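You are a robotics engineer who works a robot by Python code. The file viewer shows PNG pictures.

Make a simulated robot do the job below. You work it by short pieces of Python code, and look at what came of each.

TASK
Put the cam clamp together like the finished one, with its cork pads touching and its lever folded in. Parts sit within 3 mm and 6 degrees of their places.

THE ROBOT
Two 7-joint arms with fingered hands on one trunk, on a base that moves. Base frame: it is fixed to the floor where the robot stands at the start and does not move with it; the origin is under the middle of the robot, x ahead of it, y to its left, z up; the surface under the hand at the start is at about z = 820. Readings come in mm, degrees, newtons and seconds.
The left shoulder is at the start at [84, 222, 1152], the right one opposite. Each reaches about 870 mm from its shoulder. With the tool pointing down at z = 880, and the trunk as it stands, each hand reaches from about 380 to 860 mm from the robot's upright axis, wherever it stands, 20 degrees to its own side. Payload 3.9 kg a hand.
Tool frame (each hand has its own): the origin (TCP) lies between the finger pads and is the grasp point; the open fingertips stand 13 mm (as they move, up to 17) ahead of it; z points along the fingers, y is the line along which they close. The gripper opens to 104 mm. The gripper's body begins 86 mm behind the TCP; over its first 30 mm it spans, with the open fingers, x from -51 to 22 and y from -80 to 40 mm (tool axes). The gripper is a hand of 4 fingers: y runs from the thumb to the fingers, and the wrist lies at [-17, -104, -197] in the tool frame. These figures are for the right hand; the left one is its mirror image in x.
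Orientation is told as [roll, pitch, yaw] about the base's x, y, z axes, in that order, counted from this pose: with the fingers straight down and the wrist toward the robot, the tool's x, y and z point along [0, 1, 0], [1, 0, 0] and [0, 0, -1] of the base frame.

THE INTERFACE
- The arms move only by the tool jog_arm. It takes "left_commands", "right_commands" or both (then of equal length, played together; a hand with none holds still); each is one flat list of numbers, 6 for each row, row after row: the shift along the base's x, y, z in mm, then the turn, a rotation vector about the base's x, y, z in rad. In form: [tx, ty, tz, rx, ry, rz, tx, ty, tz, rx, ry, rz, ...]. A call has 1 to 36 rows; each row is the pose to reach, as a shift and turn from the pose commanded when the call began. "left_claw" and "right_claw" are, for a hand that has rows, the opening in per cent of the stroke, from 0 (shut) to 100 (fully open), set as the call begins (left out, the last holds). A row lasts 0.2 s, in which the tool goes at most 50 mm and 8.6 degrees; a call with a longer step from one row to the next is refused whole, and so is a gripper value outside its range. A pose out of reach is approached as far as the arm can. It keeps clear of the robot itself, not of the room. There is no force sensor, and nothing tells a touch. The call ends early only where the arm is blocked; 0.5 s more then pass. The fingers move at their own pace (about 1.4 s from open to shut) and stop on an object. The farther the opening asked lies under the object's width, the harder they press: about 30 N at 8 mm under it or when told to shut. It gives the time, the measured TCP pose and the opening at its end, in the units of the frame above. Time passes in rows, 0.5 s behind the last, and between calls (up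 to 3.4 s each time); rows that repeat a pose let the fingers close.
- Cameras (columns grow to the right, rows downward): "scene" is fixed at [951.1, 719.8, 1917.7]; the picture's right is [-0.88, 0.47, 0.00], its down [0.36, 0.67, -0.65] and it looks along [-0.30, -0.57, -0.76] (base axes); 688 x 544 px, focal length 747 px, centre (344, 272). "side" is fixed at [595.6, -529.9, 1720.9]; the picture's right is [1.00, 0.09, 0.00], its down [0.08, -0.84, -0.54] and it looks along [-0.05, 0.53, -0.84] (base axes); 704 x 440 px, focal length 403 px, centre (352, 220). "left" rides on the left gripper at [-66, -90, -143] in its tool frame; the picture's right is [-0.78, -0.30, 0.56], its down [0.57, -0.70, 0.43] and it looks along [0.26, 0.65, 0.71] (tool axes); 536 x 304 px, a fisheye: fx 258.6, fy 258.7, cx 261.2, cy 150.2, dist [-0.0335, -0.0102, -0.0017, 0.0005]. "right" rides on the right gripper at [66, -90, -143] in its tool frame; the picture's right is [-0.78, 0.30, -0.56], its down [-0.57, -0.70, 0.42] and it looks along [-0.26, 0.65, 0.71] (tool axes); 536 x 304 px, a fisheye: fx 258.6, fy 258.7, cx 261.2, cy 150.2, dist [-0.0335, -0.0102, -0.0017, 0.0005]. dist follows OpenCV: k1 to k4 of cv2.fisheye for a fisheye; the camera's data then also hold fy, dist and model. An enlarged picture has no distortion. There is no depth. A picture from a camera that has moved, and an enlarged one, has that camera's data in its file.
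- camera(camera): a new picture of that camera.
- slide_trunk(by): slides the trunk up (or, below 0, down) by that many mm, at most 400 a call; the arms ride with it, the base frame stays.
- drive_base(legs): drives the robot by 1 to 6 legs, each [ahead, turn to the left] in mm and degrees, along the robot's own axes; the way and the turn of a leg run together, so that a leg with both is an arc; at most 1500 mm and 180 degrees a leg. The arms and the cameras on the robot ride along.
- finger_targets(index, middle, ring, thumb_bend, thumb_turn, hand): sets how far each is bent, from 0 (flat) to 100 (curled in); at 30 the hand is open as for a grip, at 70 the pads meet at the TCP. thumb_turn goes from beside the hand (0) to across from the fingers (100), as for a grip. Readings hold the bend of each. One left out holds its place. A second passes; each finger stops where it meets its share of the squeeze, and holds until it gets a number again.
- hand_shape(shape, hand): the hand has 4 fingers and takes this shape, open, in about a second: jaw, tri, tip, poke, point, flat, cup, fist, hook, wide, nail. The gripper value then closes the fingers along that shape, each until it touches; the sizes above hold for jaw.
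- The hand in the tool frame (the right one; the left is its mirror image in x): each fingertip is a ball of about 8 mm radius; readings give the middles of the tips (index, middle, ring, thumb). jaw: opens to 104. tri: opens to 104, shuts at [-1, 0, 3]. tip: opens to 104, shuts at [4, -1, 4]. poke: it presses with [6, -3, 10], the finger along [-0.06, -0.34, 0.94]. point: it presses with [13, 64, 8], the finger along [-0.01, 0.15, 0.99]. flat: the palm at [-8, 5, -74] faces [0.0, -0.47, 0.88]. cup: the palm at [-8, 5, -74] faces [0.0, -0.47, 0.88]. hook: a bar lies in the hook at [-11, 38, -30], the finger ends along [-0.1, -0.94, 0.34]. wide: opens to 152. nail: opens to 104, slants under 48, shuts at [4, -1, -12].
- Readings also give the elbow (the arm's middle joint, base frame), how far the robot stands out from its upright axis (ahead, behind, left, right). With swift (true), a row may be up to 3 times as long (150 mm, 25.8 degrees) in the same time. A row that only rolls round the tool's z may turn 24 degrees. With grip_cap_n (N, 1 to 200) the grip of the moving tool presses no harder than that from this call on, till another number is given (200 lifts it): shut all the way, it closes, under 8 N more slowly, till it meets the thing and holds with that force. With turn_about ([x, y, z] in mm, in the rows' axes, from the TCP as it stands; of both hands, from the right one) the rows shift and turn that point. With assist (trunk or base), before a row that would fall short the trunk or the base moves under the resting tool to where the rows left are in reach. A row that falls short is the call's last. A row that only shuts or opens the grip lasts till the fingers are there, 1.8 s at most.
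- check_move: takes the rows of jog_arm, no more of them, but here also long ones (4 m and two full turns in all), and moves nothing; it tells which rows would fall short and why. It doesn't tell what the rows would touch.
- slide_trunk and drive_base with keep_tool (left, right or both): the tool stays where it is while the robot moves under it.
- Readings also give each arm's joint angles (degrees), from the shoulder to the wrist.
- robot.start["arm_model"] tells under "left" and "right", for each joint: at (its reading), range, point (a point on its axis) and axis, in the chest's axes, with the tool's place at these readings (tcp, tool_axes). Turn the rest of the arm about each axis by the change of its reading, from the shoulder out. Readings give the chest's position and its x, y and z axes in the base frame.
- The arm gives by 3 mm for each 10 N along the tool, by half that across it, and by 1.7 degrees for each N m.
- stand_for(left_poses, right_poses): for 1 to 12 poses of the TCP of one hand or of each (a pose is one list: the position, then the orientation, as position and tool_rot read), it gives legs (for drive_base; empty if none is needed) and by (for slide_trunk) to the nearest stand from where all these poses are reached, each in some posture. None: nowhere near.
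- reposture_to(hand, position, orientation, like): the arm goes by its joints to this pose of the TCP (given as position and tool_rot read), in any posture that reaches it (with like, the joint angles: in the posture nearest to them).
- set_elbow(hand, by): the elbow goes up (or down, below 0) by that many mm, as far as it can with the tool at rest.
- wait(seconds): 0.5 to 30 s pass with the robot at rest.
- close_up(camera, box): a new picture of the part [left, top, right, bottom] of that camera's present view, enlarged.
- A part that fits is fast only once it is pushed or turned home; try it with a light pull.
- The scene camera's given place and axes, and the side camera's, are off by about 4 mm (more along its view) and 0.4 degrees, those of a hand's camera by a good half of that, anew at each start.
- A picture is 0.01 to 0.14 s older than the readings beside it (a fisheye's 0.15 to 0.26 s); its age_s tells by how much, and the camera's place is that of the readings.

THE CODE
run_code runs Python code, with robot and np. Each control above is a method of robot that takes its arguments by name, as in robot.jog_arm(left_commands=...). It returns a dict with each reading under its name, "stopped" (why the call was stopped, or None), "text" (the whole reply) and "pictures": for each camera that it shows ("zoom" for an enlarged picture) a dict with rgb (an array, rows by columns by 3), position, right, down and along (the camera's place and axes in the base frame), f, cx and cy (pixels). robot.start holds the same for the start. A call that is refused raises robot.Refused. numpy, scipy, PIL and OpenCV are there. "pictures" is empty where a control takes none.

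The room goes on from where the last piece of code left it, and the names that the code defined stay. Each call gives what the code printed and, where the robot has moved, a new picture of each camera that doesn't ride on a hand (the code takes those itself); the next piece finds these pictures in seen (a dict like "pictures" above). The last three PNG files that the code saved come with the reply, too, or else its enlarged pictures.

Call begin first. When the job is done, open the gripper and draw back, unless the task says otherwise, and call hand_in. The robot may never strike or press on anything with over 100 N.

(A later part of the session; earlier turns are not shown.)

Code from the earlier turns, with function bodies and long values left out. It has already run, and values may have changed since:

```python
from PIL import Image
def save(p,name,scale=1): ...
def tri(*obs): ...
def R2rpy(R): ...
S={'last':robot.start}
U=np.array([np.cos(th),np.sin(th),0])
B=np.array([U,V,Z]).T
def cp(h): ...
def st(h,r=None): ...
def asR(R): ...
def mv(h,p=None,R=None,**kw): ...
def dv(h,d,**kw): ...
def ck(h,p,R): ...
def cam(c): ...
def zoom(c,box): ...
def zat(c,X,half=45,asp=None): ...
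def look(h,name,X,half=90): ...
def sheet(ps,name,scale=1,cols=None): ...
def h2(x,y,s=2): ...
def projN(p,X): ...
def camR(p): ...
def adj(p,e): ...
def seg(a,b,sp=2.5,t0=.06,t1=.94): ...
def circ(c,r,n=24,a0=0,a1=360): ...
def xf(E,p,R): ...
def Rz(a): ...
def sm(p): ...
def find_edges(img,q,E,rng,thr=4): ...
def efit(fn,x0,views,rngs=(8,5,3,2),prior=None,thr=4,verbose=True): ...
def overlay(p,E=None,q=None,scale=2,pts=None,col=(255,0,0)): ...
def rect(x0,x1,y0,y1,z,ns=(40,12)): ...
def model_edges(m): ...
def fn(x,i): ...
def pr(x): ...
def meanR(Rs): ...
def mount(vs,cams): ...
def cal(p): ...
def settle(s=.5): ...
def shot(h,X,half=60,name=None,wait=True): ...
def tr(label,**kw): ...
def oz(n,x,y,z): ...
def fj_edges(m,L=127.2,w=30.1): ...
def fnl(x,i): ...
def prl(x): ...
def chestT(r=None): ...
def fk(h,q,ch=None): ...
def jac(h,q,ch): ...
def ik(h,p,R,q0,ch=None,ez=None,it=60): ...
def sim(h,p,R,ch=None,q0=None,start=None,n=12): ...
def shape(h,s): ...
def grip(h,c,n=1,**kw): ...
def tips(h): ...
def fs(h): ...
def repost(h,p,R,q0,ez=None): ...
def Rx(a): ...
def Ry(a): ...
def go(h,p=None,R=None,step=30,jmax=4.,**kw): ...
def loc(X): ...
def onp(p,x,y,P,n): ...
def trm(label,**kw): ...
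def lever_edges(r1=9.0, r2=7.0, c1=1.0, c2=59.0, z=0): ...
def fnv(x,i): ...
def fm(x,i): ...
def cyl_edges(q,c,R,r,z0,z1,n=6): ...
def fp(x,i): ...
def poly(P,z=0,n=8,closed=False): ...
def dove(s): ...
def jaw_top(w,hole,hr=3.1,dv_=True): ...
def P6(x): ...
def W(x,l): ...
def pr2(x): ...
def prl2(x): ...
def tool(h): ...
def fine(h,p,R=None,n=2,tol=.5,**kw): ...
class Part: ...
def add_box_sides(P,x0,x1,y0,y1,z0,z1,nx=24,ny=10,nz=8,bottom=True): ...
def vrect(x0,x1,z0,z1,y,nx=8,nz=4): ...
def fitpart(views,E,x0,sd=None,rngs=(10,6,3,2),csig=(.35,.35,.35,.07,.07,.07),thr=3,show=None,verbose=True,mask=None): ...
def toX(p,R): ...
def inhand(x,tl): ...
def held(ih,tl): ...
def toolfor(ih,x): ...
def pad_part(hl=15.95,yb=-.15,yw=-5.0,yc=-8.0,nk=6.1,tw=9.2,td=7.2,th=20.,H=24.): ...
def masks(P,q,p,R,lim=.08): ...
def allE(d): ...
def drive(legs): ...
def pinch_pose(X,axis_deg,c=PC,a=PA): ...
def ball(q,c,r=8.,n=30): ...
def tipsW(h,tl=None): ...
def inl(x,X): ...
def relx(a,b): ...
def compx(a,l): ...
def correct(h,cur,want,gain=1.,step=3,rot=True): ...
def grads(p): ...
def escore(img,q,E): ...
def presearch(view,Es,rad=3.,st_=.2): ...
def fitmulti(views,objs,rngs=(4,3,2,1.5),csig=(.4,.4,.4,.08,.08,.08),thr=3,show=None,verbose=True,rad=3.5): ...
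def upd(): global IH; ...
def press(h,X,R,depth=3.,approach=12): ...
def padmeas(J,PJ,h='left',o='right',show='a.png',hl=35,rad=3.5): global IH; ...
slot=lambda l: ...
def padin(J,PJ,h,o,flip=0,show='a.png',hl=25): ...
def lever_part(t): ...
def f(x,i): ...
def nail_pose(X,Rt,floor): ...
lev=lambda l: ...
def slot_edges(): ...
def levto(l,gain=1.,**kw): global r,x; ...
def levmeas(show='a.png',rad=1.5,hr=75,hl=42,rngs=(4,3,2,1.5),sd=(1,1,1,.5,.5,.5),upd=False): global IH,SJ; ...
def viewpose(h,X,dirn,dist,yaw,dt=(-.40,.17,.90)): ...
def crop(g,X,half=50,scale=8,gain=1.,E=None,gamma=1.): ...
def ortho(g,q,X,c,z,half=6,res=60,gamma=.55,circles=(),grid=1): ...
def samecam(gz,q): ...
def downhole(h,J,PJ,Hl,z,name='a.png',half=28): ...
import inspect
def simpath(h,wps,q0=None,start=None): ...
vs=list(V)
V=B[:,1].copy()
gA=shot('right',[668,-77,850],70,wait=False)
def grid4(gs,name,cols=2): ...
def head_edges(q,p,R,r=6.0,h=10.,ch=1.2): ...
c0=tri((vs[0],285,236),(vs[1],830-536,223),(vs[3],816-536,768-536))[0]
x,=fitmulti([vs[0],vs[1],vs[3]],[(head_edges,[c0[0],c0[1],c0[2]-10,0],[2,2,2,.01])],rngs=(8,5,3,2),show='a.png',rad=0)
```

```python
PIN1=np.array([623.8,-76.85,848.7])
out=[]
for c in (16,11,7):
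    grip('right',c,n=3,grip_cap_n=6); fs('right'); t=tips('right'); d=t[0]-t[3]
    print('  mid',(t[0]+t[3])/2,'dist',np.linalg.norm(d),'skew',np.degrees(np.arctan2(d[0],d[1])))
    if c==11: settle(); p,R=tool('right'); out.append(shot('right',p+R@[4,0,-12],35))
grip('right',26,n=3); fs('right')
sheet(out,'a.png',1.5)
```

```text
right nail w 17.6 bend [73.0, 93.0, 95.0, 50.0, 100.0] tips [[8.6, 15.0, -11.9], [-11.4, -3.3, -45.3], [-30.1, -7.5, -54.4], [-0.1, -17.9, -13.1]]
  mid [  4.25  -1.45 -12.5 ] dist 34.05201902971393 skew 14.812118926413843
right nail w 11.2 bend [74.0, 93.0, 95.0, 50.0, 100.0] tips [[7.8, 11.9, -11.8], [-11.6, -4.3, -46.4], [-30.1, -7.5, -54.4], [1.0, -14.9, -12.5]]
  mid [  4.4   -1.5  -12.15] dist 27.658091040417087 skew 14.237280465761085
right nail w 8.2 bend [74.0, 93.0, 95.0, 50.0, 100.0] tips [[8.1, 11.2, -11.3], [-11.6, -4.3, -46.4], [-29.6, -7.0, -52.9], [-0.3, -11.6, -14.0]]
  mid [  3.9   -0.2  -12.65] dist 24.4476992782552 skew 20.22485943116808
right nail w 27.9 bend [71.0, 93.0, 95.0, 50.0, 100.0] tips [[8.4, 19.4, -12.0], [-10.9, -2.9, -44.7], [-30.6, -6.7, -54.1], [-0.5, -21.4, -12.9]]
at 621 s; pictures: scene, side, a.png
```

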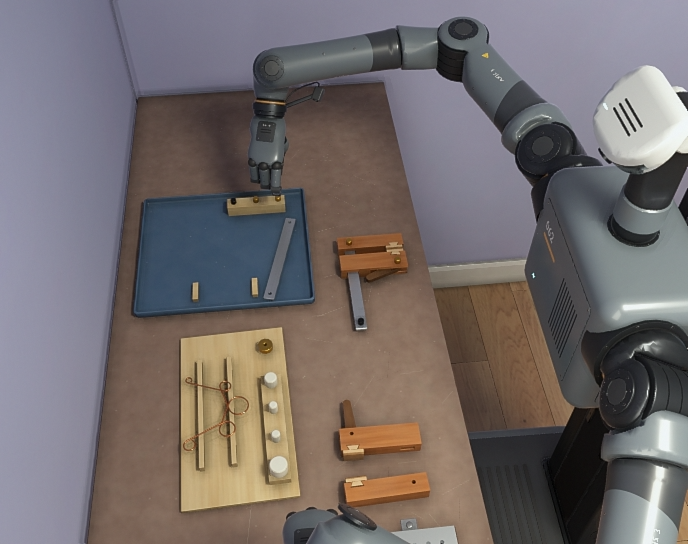

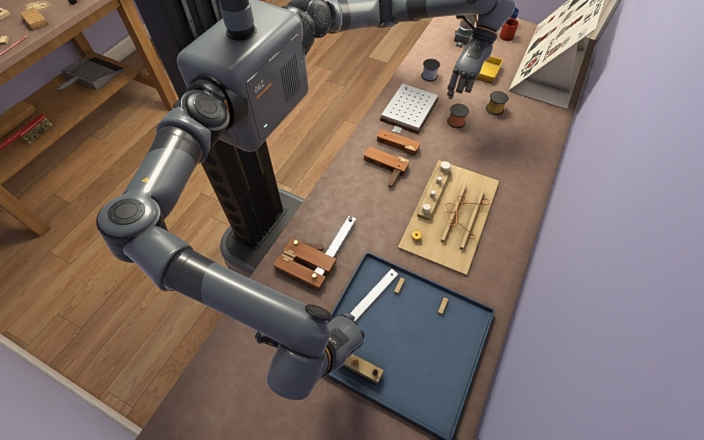

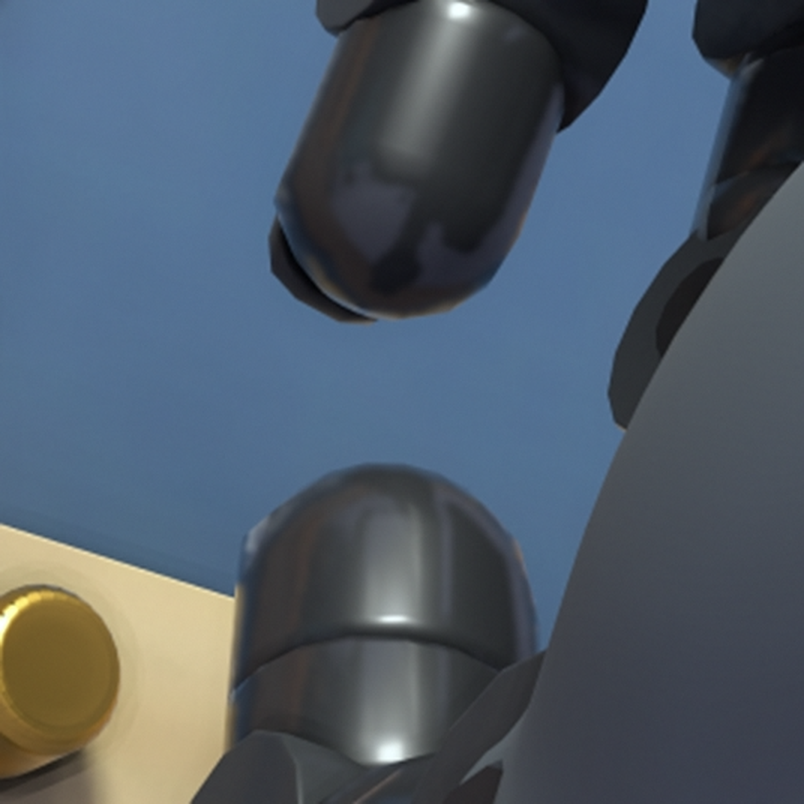

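```python
NI=np.array([8.1,11.9,-11.7]); NT=np.array([0.3,-14.7,-13.0]); NC=(NI+NT)/2
def nail_pose(X,az,h='right'):
    m=np.array([1,1,1] if h=='right' else [-1,1,1]); d=(NI-NT)*m; d/=np.linalg.norm(d)
    z=np.array([0,0,1.]); z=z-d*(z@d); z/=np.linalg.norm(z); Mt=np.c_[d,z,np.cross(d,z)]
    dw=np.array([np.cos(np.radians(az)),np.sin(np.radians(az)),0]); zw=np.array([0,0,-1.]); Mw=np.c_[dw,zw,np.cross(dw,zw)]
    R=Mw@Mt.T; return np.array(X)-R@(NC*m),R
p,R=nail_pose(PIN1+[0,0,7.0],90); print(p,R2rpy(R))
fine('right',p+[0,0,16],R,step=10)
def pinview(h,X,name='a.png',half=28):
    g=shot(h,X,half); x,=fitmulti([g],[(head_edges,[X[0],X[1],X[2],0],[2,2,.2,.01])],rngs=(8,5,3,2),rad=0)
    tw=tipsW(h,g['tool']); mid=g['tool'][0]+g['tool'][1]@NC; print('pin',x,'pinch centre',mid,'diff',mid-x[:3],'tips',tw[0],tw[3])
    sheet(S['ov'],name); return x,mid
x,mid=pinview('right',PIN1)
```

```text
[628.22 -76.11 843.37] [ 0.76 -2.58 73.64]
right at [628.3  -75.8  860.16] [ 1.   -2.6  73.62] want [628.22 -76.11 859.37]
 inliers [['11/38']]
pin [624.32 -76.88 848.75   0.  ] pinch centre [623.96 -76.5  872.42] diff [-0.36  0.38 23.67] tips [625.74 -55.36 873.09] [622.87 -97.02 871.97]
at 624 s; pictures: scene, side, a.png
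```

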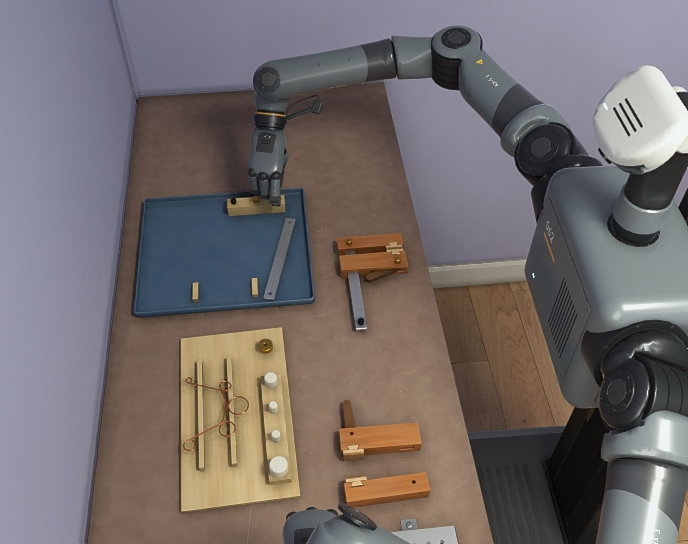

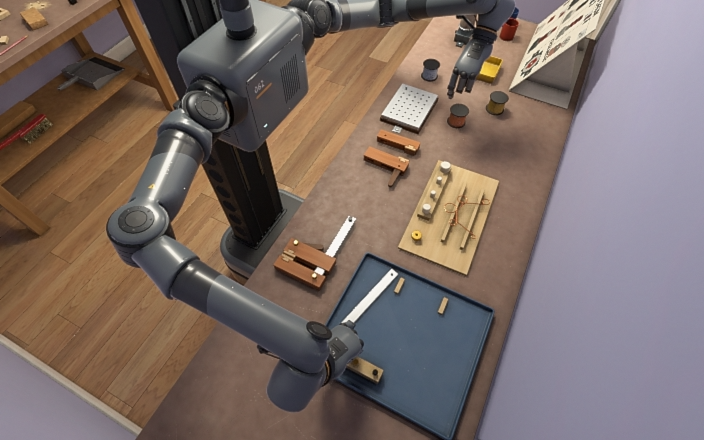

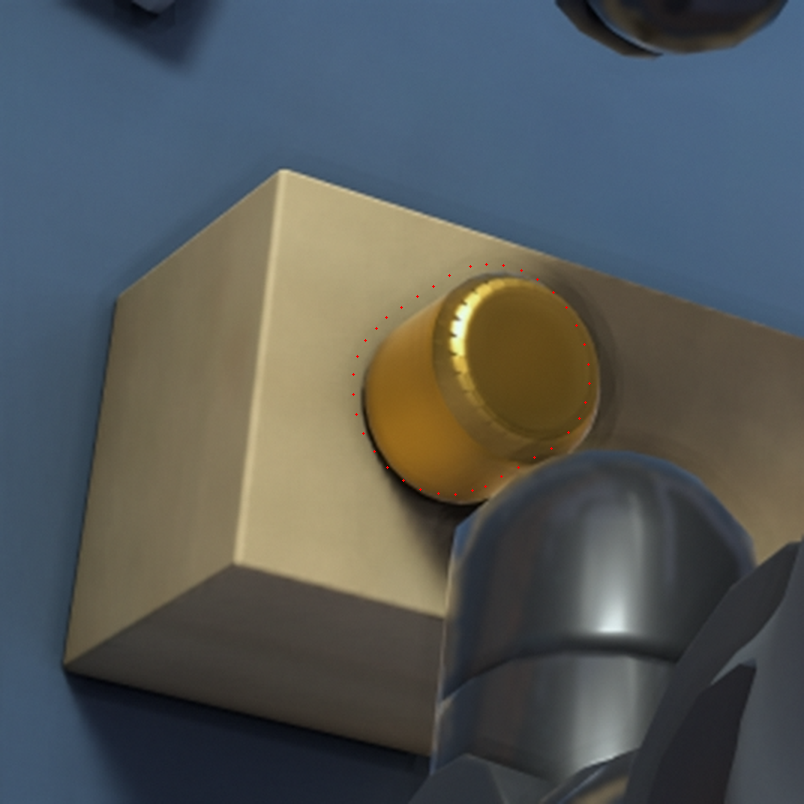

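```python
def pinview(h,X,name='a.png',half=28,sz=.2,rad=2.):
    g=shot(h,X,half); x,=fitmulti([g],[(head_edges,[X[0],X[1],X[2],0],[2,2,sz,.01])],rngs=(6,4,3,2),rad=rad,csig=(.05,.05,.05,.01,.01,.01))
    tw=tipsW(h,g['tool']); mid=g['tool'][0]+g['tool'][1]@(NC*([1,1,1] if h=='right' else [-1,1,1])); print('pin',x,'pinch centre',mid,'diff',mid-x[:3],'tips',tw[0],tw[3])
    sheet(S['ov'],name); return x,mid
x,mid=pinview('right',PIN1,'a.png')
dv('right',[x[0]-mid[0],x[1]-mid[1],-10],step=4)
x,mid=pinview('right',x[:3],'b.png')
```

```text
inliers [['26/38']]
pin [625.41 -77.01 848.73   0.  ] pinch centre [624.02 -76.4  872.42] diff [-1.39  0.61 23.69] tips [625.81 -55.26 873.1 ] [622.94 -96.92 871.97]
right pos [628.85 -75.42 848.4 ] rot [ 1.1 -2.6 73.8] w 27.9 | cmd [627.98 -77.19 850.19] [ 0.76 -2.58 73.64] | J [ 53  85 -60  75 136 -74 -82] elb [ 288. -115. 1127.] | stop None t 625.7
 inliers [['26/38']]
pin [624.77 -76.22 848.84   0.  ] pinch centre [624.91 -75.84 862.55] diff [ 0.14  0.38 13.71] tips [626.71 -54.7  863.22] [623.82 -96.36 862.12]
at 626 s; pictures: scene, side, a.png, b.png
```

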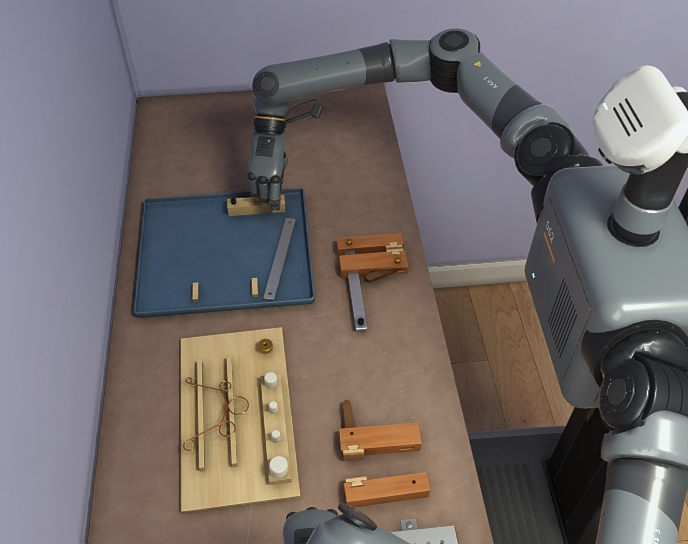

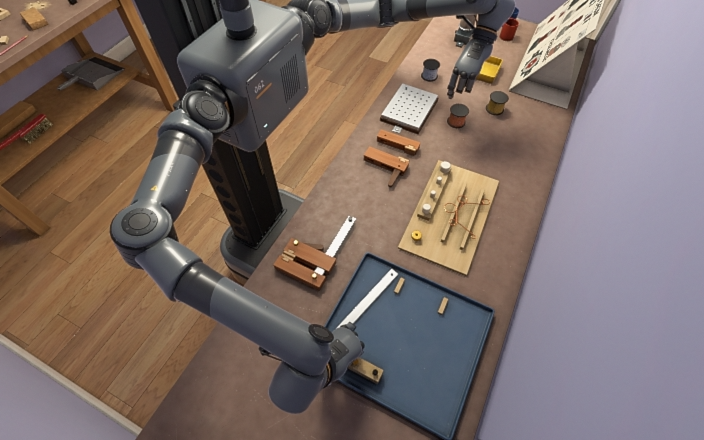

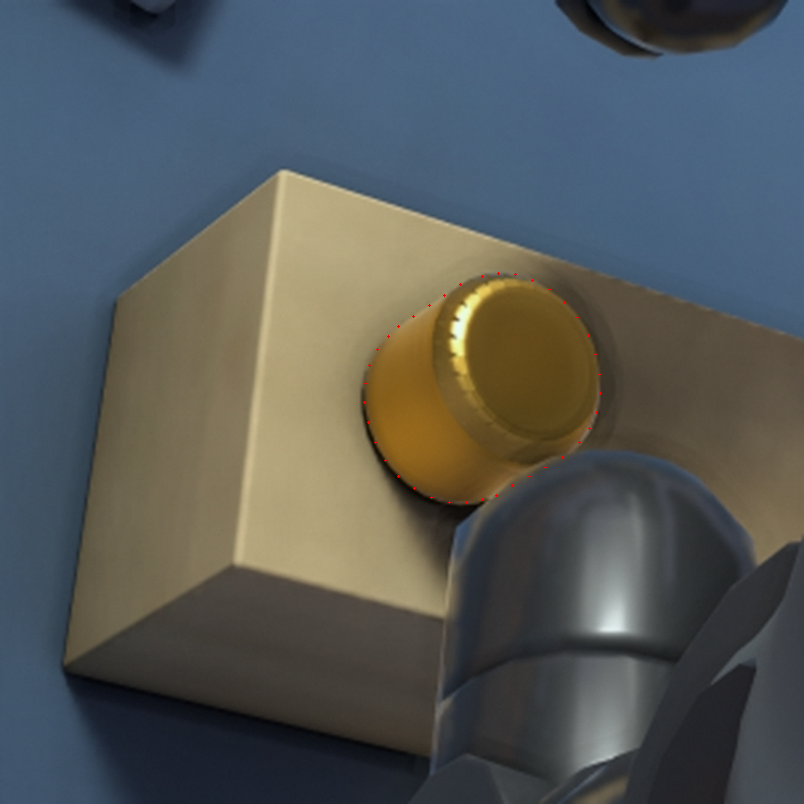

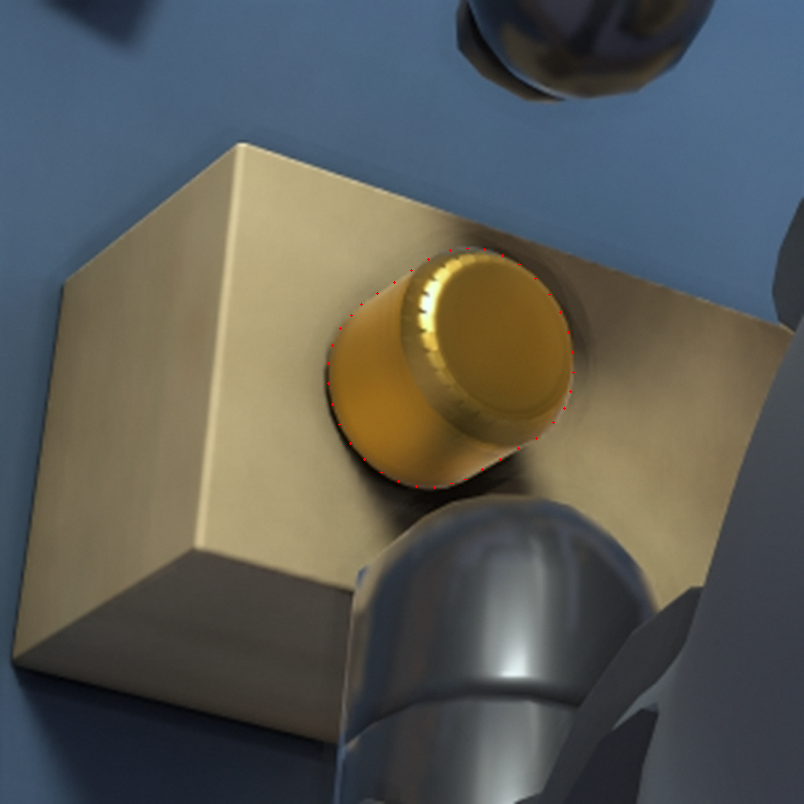

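```python
dv('right',[0,-.3,-6.5],step=3)
x,mid=pinview('right',x[:3],'a.png'); fs('right')
grip('right',0,n=8,grip_cap_n=5); fs('right'); st('right')
x2,mid=pinview('right',x[:3],'b.png')
```

```text
right pos [629.59 -74.58 843.6 ] rot [ 1.2 -2.6 73.6] w 27.9 | cmd [627.98 -77.49 843.69] [ 0.76 -2.58 73.64] | J [ 53  85 -60  75 136 -73 -82] elb [ 285. -115. 1126.] | stop None t 627.1
 inliers [['26/38']]
pin [623.42 -77.18 848.83  -0.  ] pinch centre [624.5  -76.04 855.82] diff [1.08 1.14 7.  ] tips [626.31 -54.91 856.48] [623.4  -96.56 855.39]
right nail w 27.9 bend [71.0, 93.0, 95.0, 50.0, 100.0] tips [[8.4, 19.4, -12.0], [-10.9, -2.9, -44.7], [-30.6, -6.7, -54.1], [-0.5, -21.4, -12.9]]
right nail w 13.1 bend [74.0, 100.0, 100.0, 50.0, 100.0] tips [[7.6, 9.9, -11.8], [-11.2, -1.0, -56.6], [-30.1, -5.2, -62.8], [0.5, -19.3, -13.0]]
right pos [628.96 -75.7  843.3 ] rot [ 0.9 -2.5 73.7] w 13.1 | cmd [627.98 -77.49 843.69] [ 0.76 -2.58 73.64] | J [ 53  85 -60  75 136 -73 -82] elb [ 287. -116. 1126.] | stop None t 634.6
 inliers [['29/38']]
pin [623.21 -75.37 848.94   0.  ] pinch centre [624.14 -76.39 855.65] diff [ 0.93 -1.02  6.71] tips [624.05 -64.58 855.65] [622.67 -94.62 855.46]
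at 635 s; pictures: scene, side, a.png, b.png
```

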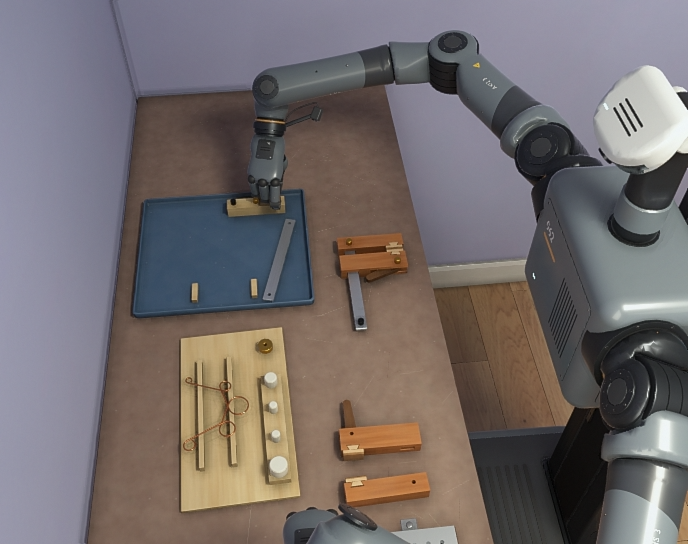

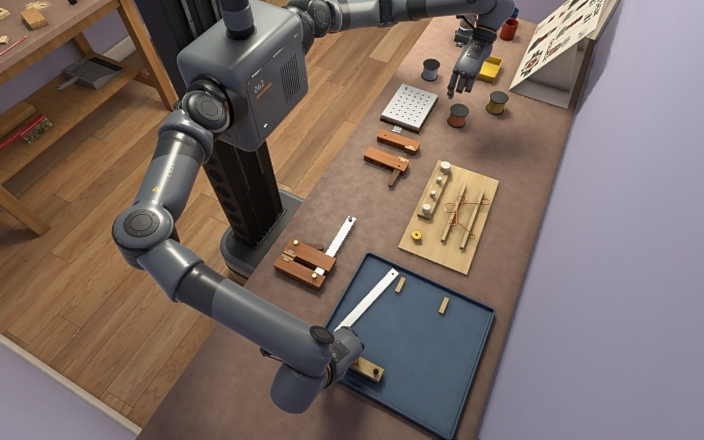

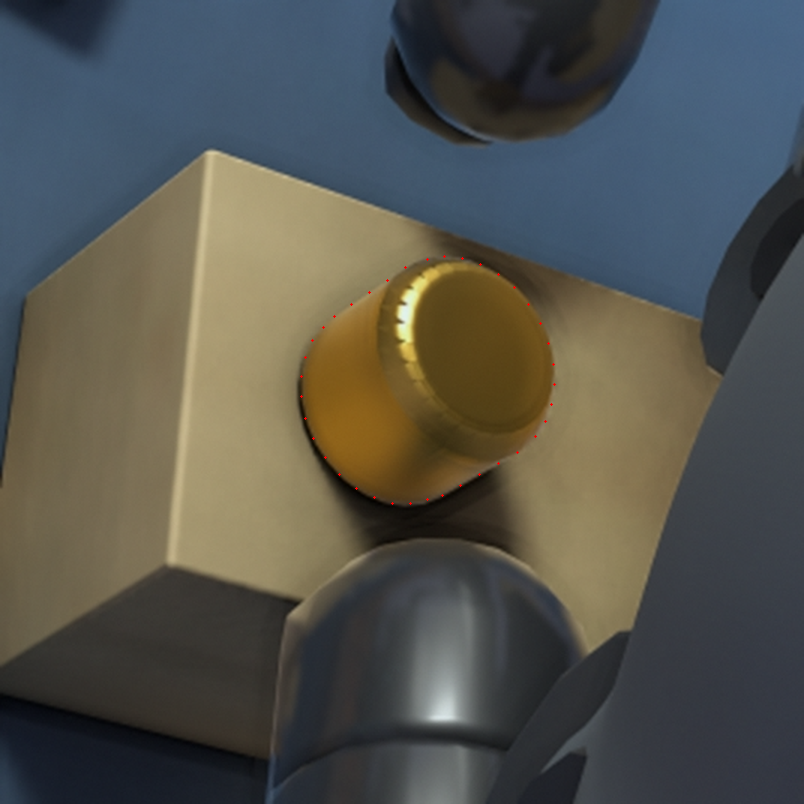

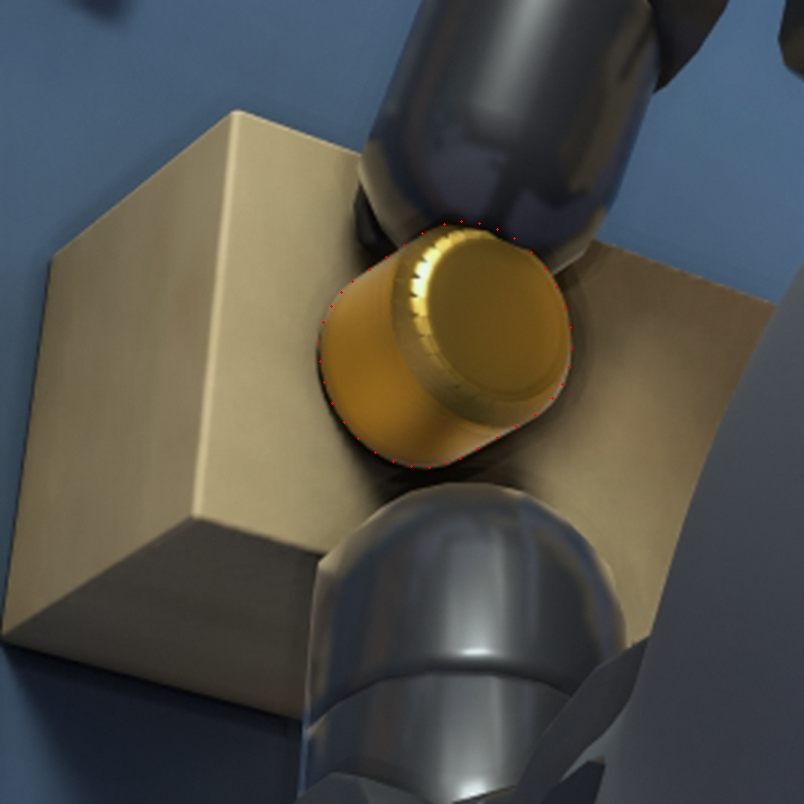

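```python
grip('right',21,n=4,grip_cap_n=5); fs('right')
dv('right',[0,0,4],step=2); dv('right',[-.6,.8,-2.3],step=2)
x,mid=pinview('right',x2[:3],'a.png'); fs('right')
```

```text
right nail w 19.6 bend [73.0, 100.0, 100.0, 50.0, 100.0] tips [[8.7, 14.7, -11.8], [-11.2, -1.0, -56.6], [-30.1, -5.2, -62.8], [-0.4, -19.7, -13.4]]
right pos [628.44 -75.48 846.5 ] rot [ 1.1 -2.5 73.6] w 22.4 | cmd [627.98 -77.49 847.69] [ 0.76 -2.58 73.64] | J [ 53  85 -60  75 136 -73 -82] elb [ 288. -114. 1125.] | stop None t 637.6
right pos [630.89 -74.58 843.2 ] rot [ 1.1 -2.5 73.6] w 22.6 | cmd [627.38 -76.69 845.39] [ 0.76 -2.58 73.64] | J [ 53  85 -60  74 136 -73 -82] elb [ 288. -114. 1124.] | stop None t 638.2
 inliers [['29/38']]
pin [624.57 -74.83 848.9   -0.  ] pinch centre [626.21 -76.09 855.47] diff [ 1.64 -1.27  6.57] tips [626.74 -56.45 855.87] [623.97 -94.83 855.32]
right nail w 22.6 bend [72.0, 93.0, 95.0, 50.0, 100.0] tips [[9.2, 17.6, -11.8], [-10.7, -4.4, -46.2], [-29.9, -7.1, -54.1], [1.1, -20.0, -13.1]]
at 639 s; pictures: scene, side, a.png
```

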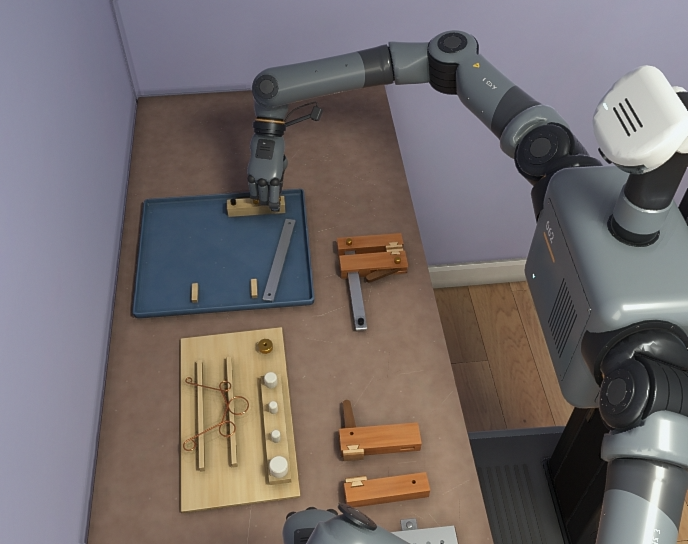

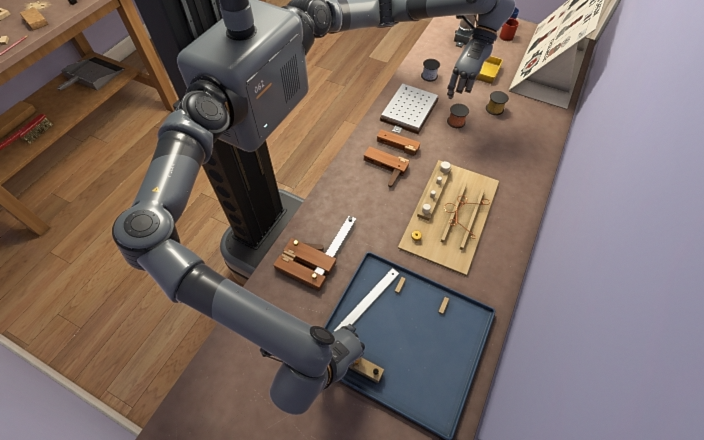

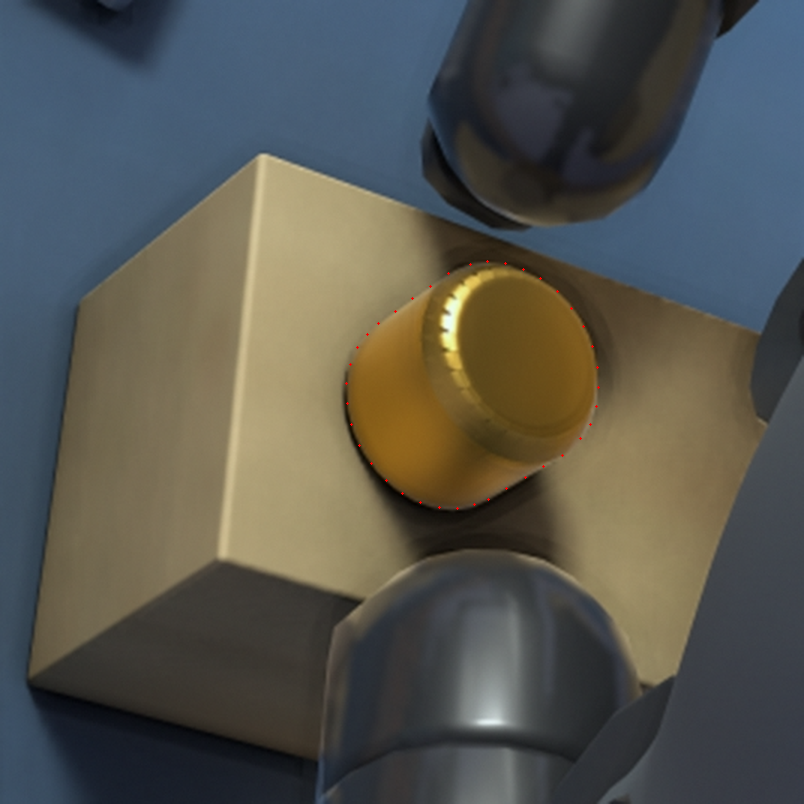

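```python
dv('right',[-1,1.8,4.5],step=2); grip('right',16,n=4,grip_cap_n=5)
x,mid=pinview('right',x[:3],'a.png'); fs('right')
```

```text
right pos [627.61 -73.98 846.9 ] rot [ 1.  -2.6 73.7] w 22.6 | cmd [626.38 -74.89 849.89] [ 0.76 -2.58 73.64] | J [ 53  85 -60  76 136 -73 -82] elb [ 283. -115. 1128.] | stop None t 639.6
 inliers [['24/38']]
pin [623.7  -74.66 848.86  -0.  ] pinch centre [623.22 -74.93 859.69] diff [-0.47 -0.27 10.83] tips [623.33 -57.14 860.1 ] [622.39 -90.99 860.26]
right nail w 16.8 bend [73.0, 93.0, 95.0, 50.0, 100.0] tips [[9.1, 15.7, -11.9], [-11.0, -3.4, -46.4], [-29.9, -7.1, -54.1], [0.5, -17.0, -13.7]]
at 642 s; pictures: scene, side, a.png
```

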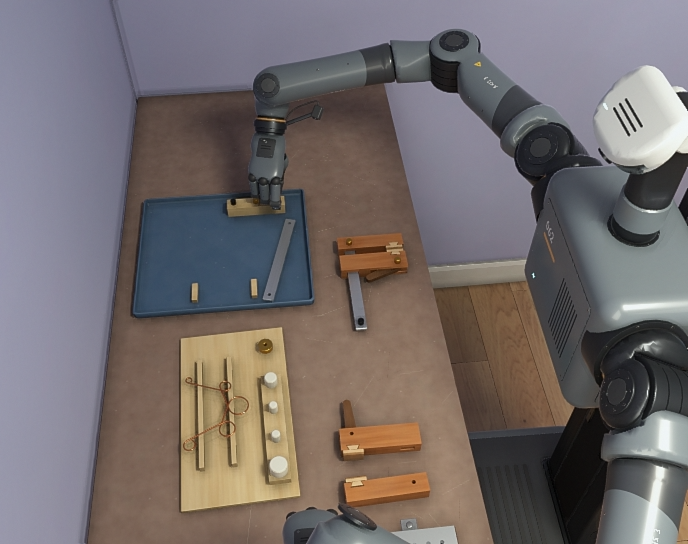

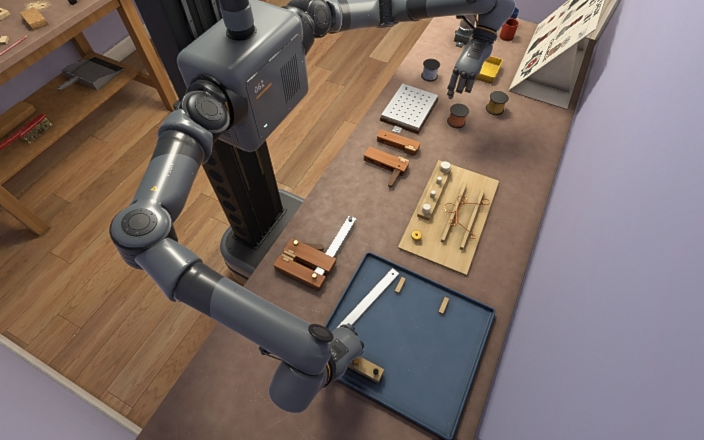

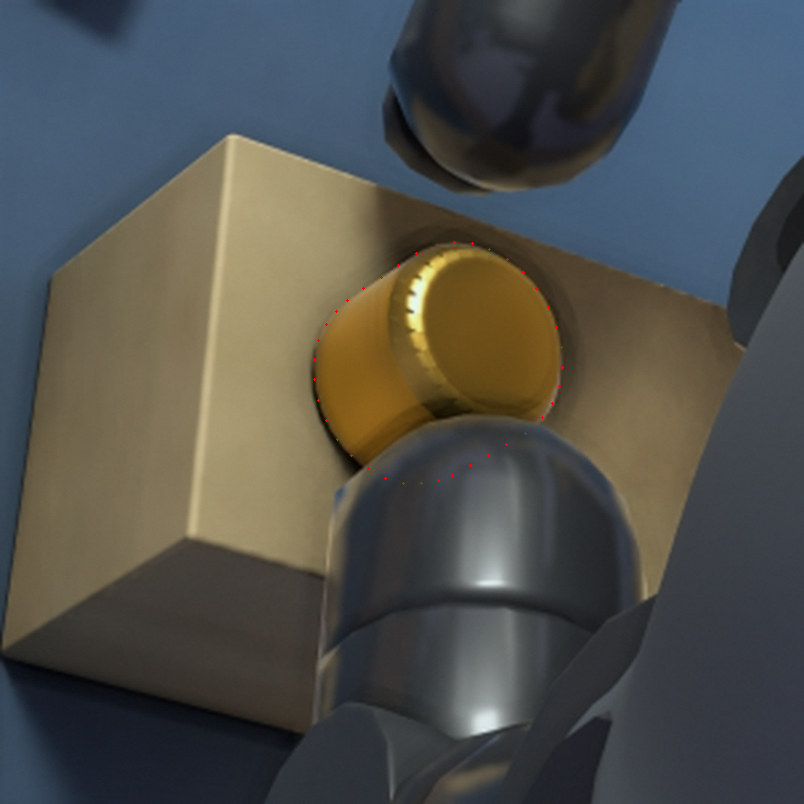

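```python
dv('right',[0,0,-2],step=1); settle(); print(tool('right')[0]); fs('right')
dv('right',[0,0,-1.5],step=1)
x,mid=pinview('right',x[:3],'a.png'); fs('right')
grip('right',0,n=4,grip_cap_n=5); fs('right'); st('right')
x2,mid=pinview('right',x[:3],'b.png')
```

```text
right pos [628.13 -73.66 846.  ] rot [ 1.  -2.6 73.6] w 16.8 | cmd [626.38 -74.89 847.89] [ 0.76 -2.58 73.64] | J [ 53  85 -60  76 136 -73 -82] elb [ 283. -112. 1127.] | stop None t 642.4
[627.72 -73.52 845.65]
right nail w 16.8 bend [73.0, 93.0, 95.0, 50.0, 100.0] tips [[9.1, 15.7, -11.9], [-11.0, -3.4, -46.4], [-29.9, -7.1, -54.1], [0.5, -17.0, -13.7]]
right pos [628.17 -73.75 844.2 ] rot [ 1.  -2.6 73.6] w 16.8 | cmd [626.38 -74.89 846.39] [ 0.76 -2.58 73.64] | J [ 52  85 -60  76 136 -73 -82] elb [ 283. -112. 1127.] | stop None t 643.8
 inliers [['20/38']]
pin [624.42 -75.24 848.74   0.  ] pinch centre [623.73 -75.32 856.04] diff [-0.69 -0.08  7.3 ] tips [623.83 -57.54 856.45] [622.9  -91.38 856.62]
right nail w 16.8 bend [73.0, 93.0, 95.0, 50.0, 100.0] tips [[9.1, 15.7, -11.9], [-11.0, -3.4, -46.4], [-29.9, -7.1, -54.1], [0.5, -17.0, -13.7]]
right nail w 6.8 bend [74.0, 99.0, 100.0, 50.0, 100.0] tips [[7.8, 9.2, -10.9], [-10.7, -3.2, -54.0], [-30.7, -6.8, -62.0], [1.1, -13.2, -13.3]]
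right pos [628.41 -73.55 844.2 ] rot [ 1.  -2.6 73.6] w 6.8 | cmd [626.38 -74.89 846.39] [ 0.76 -2.58 73.64] | J [ 52  85 -60  76 136 -73 -82] elb [ 283. -112. 1127.] | stop None t 645.9
 inliers [['17/38']]
pin [624.72 -75.35 848.79  -0.  ] pinch centre [623.76 -75.15 856.14] diff [-0.96  0.2   7.35] tips [623.28 -63.91 855.23] [623.43 -87.38 856.5 ]
at 646 s; pictures: scene, side, a.png, b.png
```

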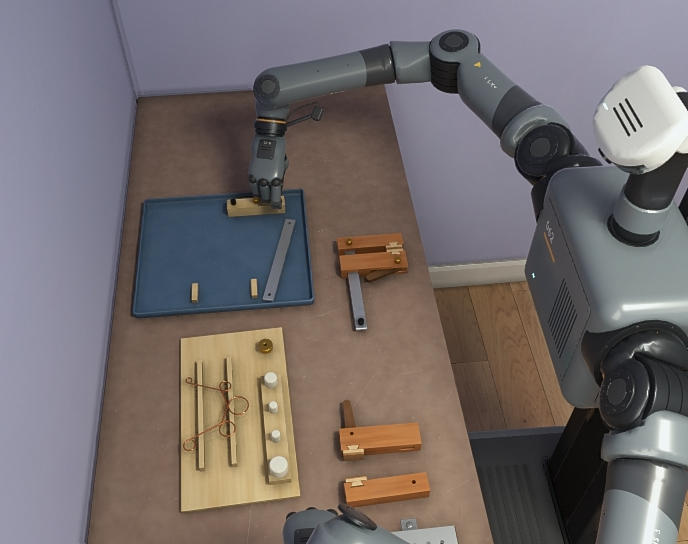

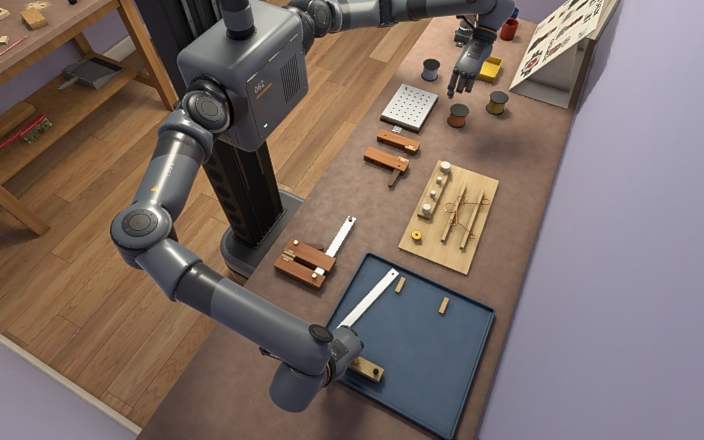

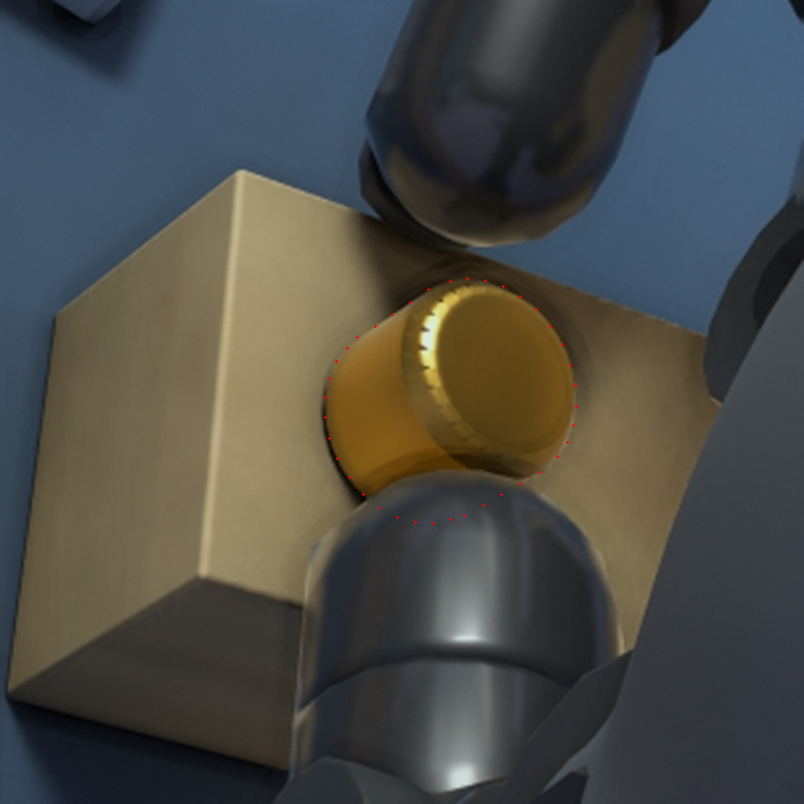

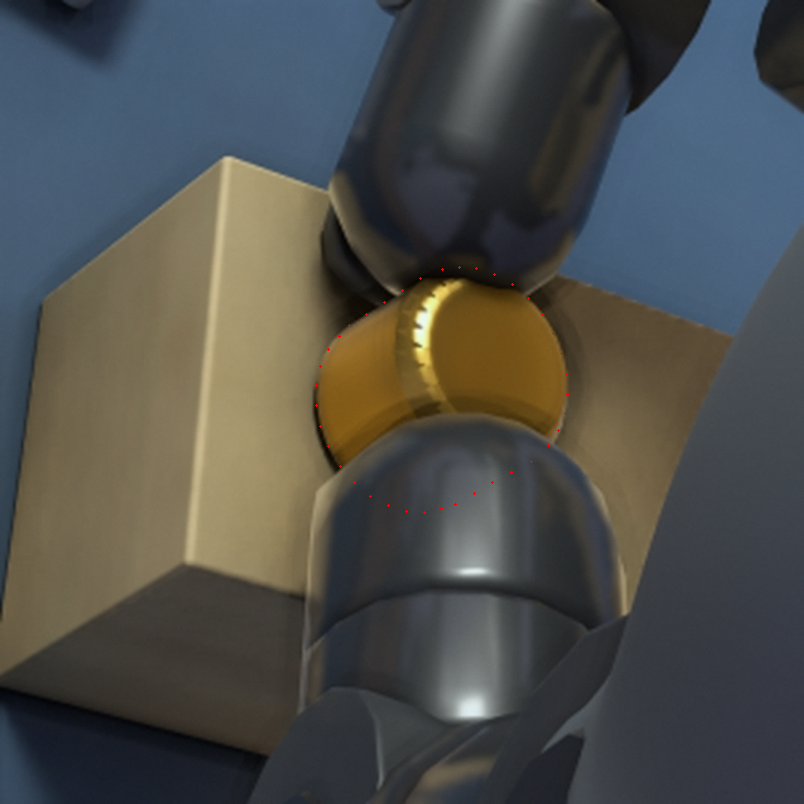

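```python
dv('right',[0,0,12],step=2); fs('right')
def handshot(h,c=(4.2,-1.4,0),half=32):
    settle(); p,R=tool(h); return shot(h,p+R@np.array(c,float),half,wait=False)
a=handshot('right'); save(a,'a.png',1.5)
```

```text
right pos [628.15 -73.44 856.2 ] rot [ 1.1 -2.5 73.7] w 6.6 | cmd [626.38 -74.89 858.39] [ 0.76 -2.58 73.64] | J [ 53  86 -59  76 136 -74 -81] elb [ 284. -117. 1132.] | stop None t 647.9
right nail w 6.6 bend [74.0, 100.0, 100.0, 50.0, 100.0] tips [[7.8, 9.2, -10.9], [-11.1, -3.0, -55.9], [-30.2, -5.4, -63.6], [1.1, -13.2, -13.3]]
at 648 s; pictures: scene, side, a.png
```

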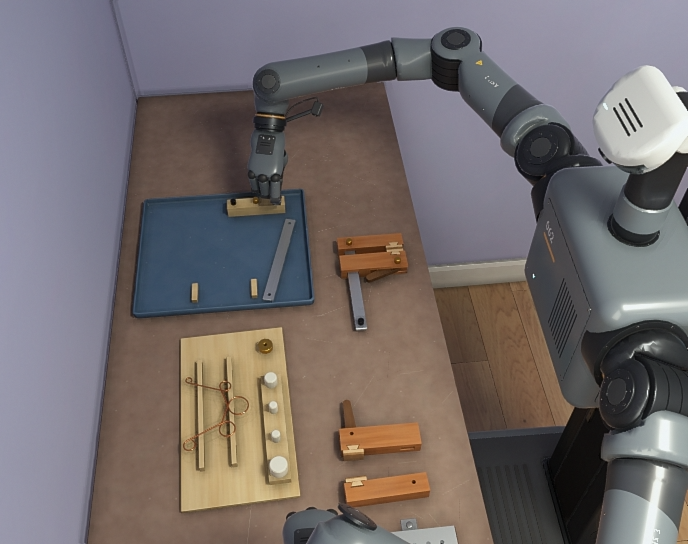

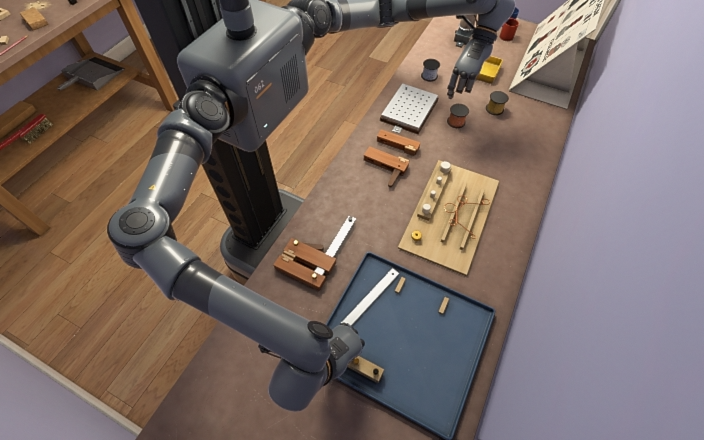

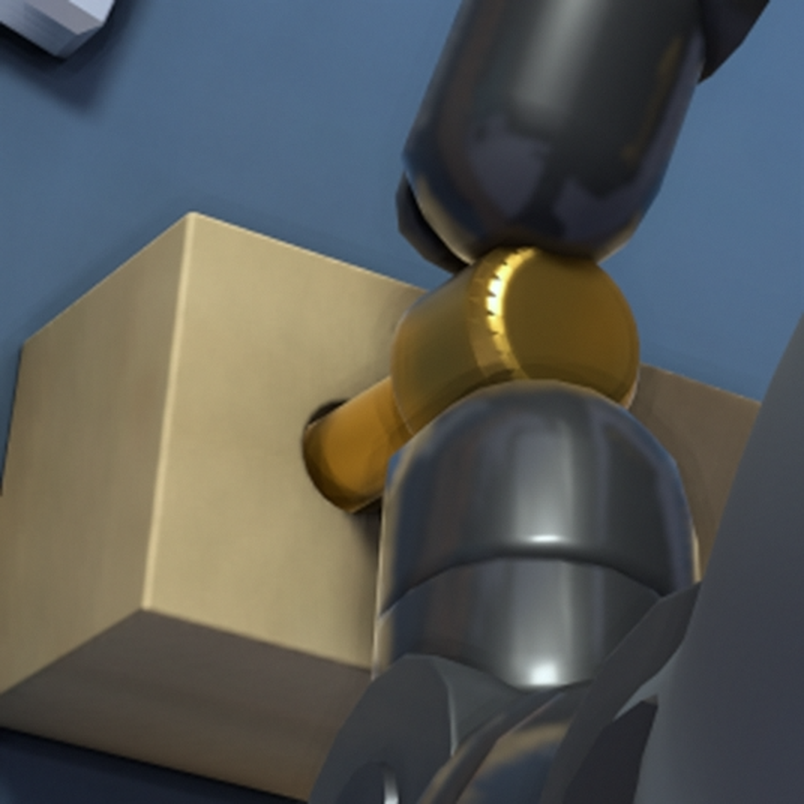

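```python
dv('right',[0,0,18],step=2); a=handshot('right'); dv('right',[0,0,40],step=8); fs('right'); b=handshot('right')
sheet([a,b],'a.png',1.4)
```

```text
right pos [628.04 -73.7  875.  ] rot [ 1.  -2.6 73.8] w 6.6 | cmd [626.38 -74.89 876.39] [ 0.76 -2.58 73.64] | J [ 54  87 -58  77 136 -75 -80] elb [ 279. -117. 1135.] | stop None t 650.5
right pos [627.34 -72.8  913.7 ] rot [ 1.  -2.6 73.8] w 6.6 | cmd [626.38 -74.89 916.39] [ 0.76 -2.58 73.64] | J [ 56  89 -56  78 136 -78 -77] elb [ 278. -117. 1154.] | stop None t 652.4
right nail w 6.6 bend [74.0, 100.0, 100.0, 50.0, 100.0] tips [[7.8, 9.2, -10.9], [-11.1, -3.0, -55.9], [-30.2, -5.4, -63.6], [1.1, -13.2, -13.3]]
at 653 s; pictures: scene, side, a.png
```

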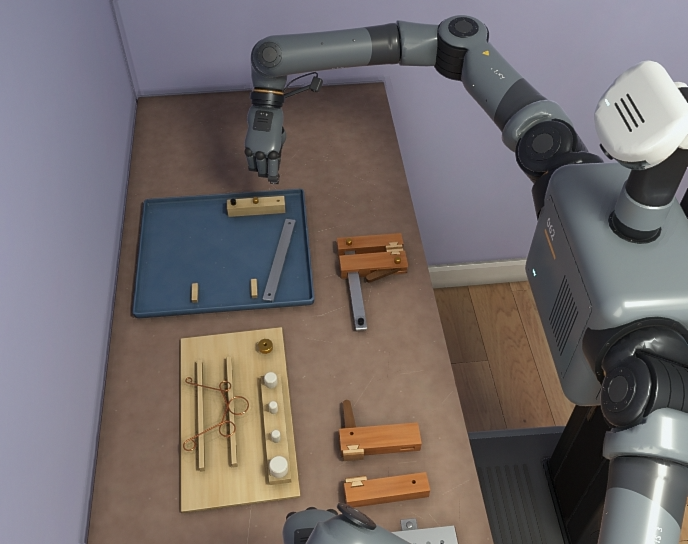

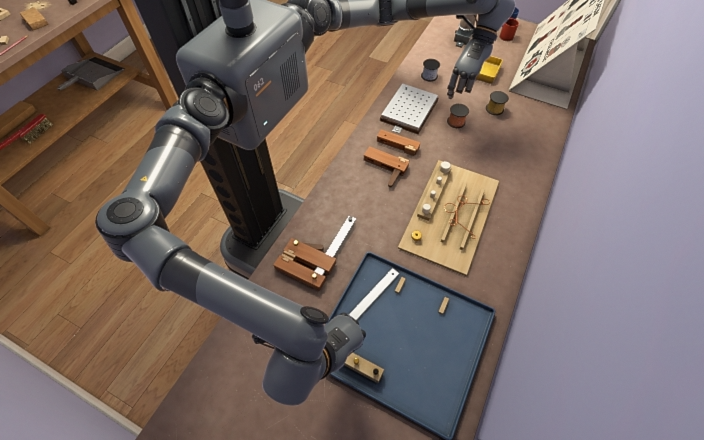

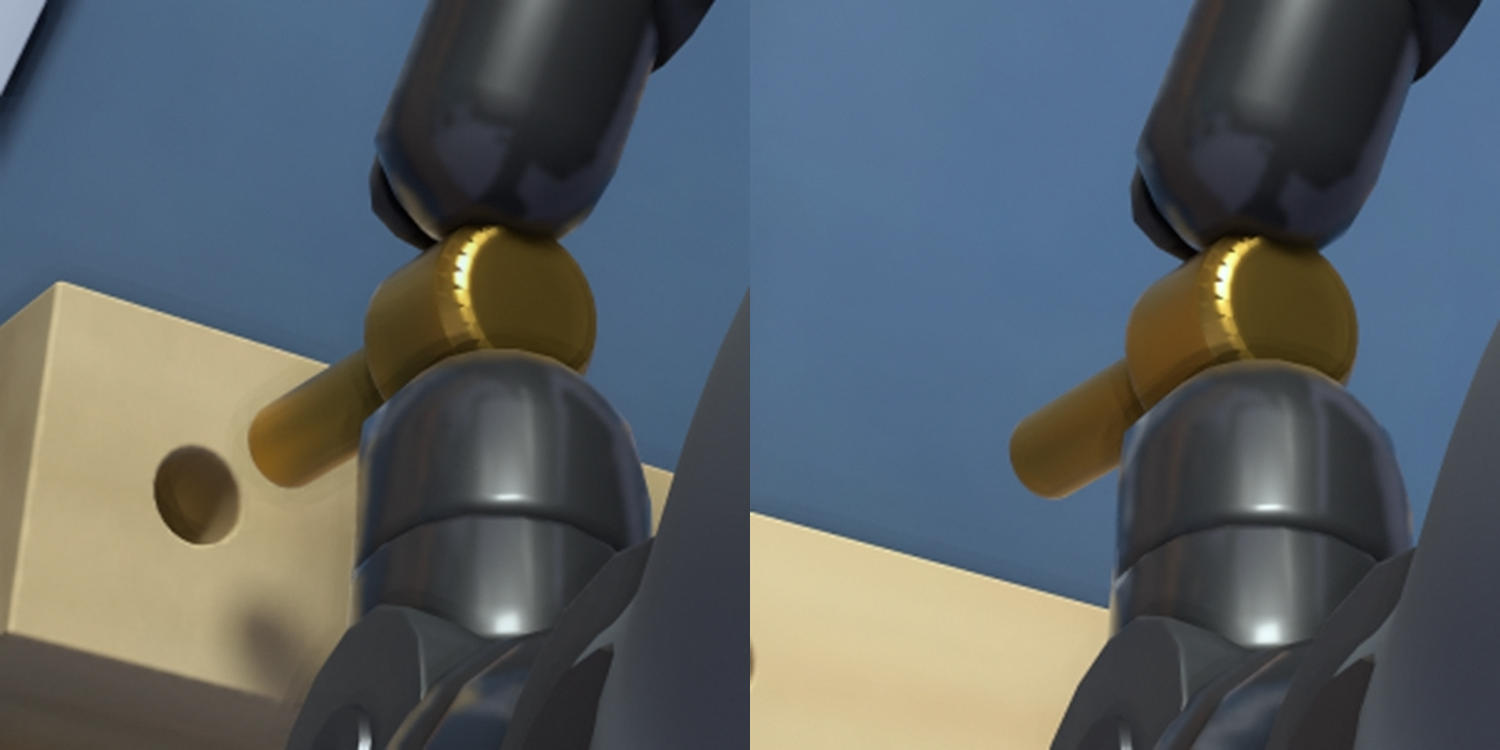

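```python
Rp=cp('right')[1].copy()
go('right',(625,-60,950),Rp); go('right',(610,200,950),Rp); go('right',(545,440,940),Rp)
a=handshot('right'); p,R=tool('right'); b=shot('left',p+[0,0,-2],32,wait=False); c=cam('left')
sheet([a,b],'a.png',1.4); save(c,'b.png',1.5)
```

```text
right pos [626.65 -57.41 948.4 ] rot [ 0.9 -2.5 73.7] w 6.6 | cmd [625. -60. 950.] [ 0.76 -2.58 73.64] | J [ 58  91 -55  82 136 -79 -72] elb [ 270. -119. 1163.] | stop None t 654.0
right pos [611.63 200.59 949.1 ] rot [ 0.7 -2.5 73.7] w 6.6 | cmd [610. 200. 950.] [ 0.76 -2.58 73.64] | J [ 64  84 -57 118 117 -55 -32] elb [ 304. -107. 1161.] | stop None t 657.4
right pos [546.59 442.18 941.3 ] rot [ 0.7 -2.5 73.6] w 6.6 | cmd [545. 440. 940.] [ 0.76 -2.58 73.64] | J [ 77  54 -70 126  79 -50  16] elb [ 420.   -7. 1131.] | stop None t 660.7
at 661 s; pictures: scene, side, a.png, b.png
```

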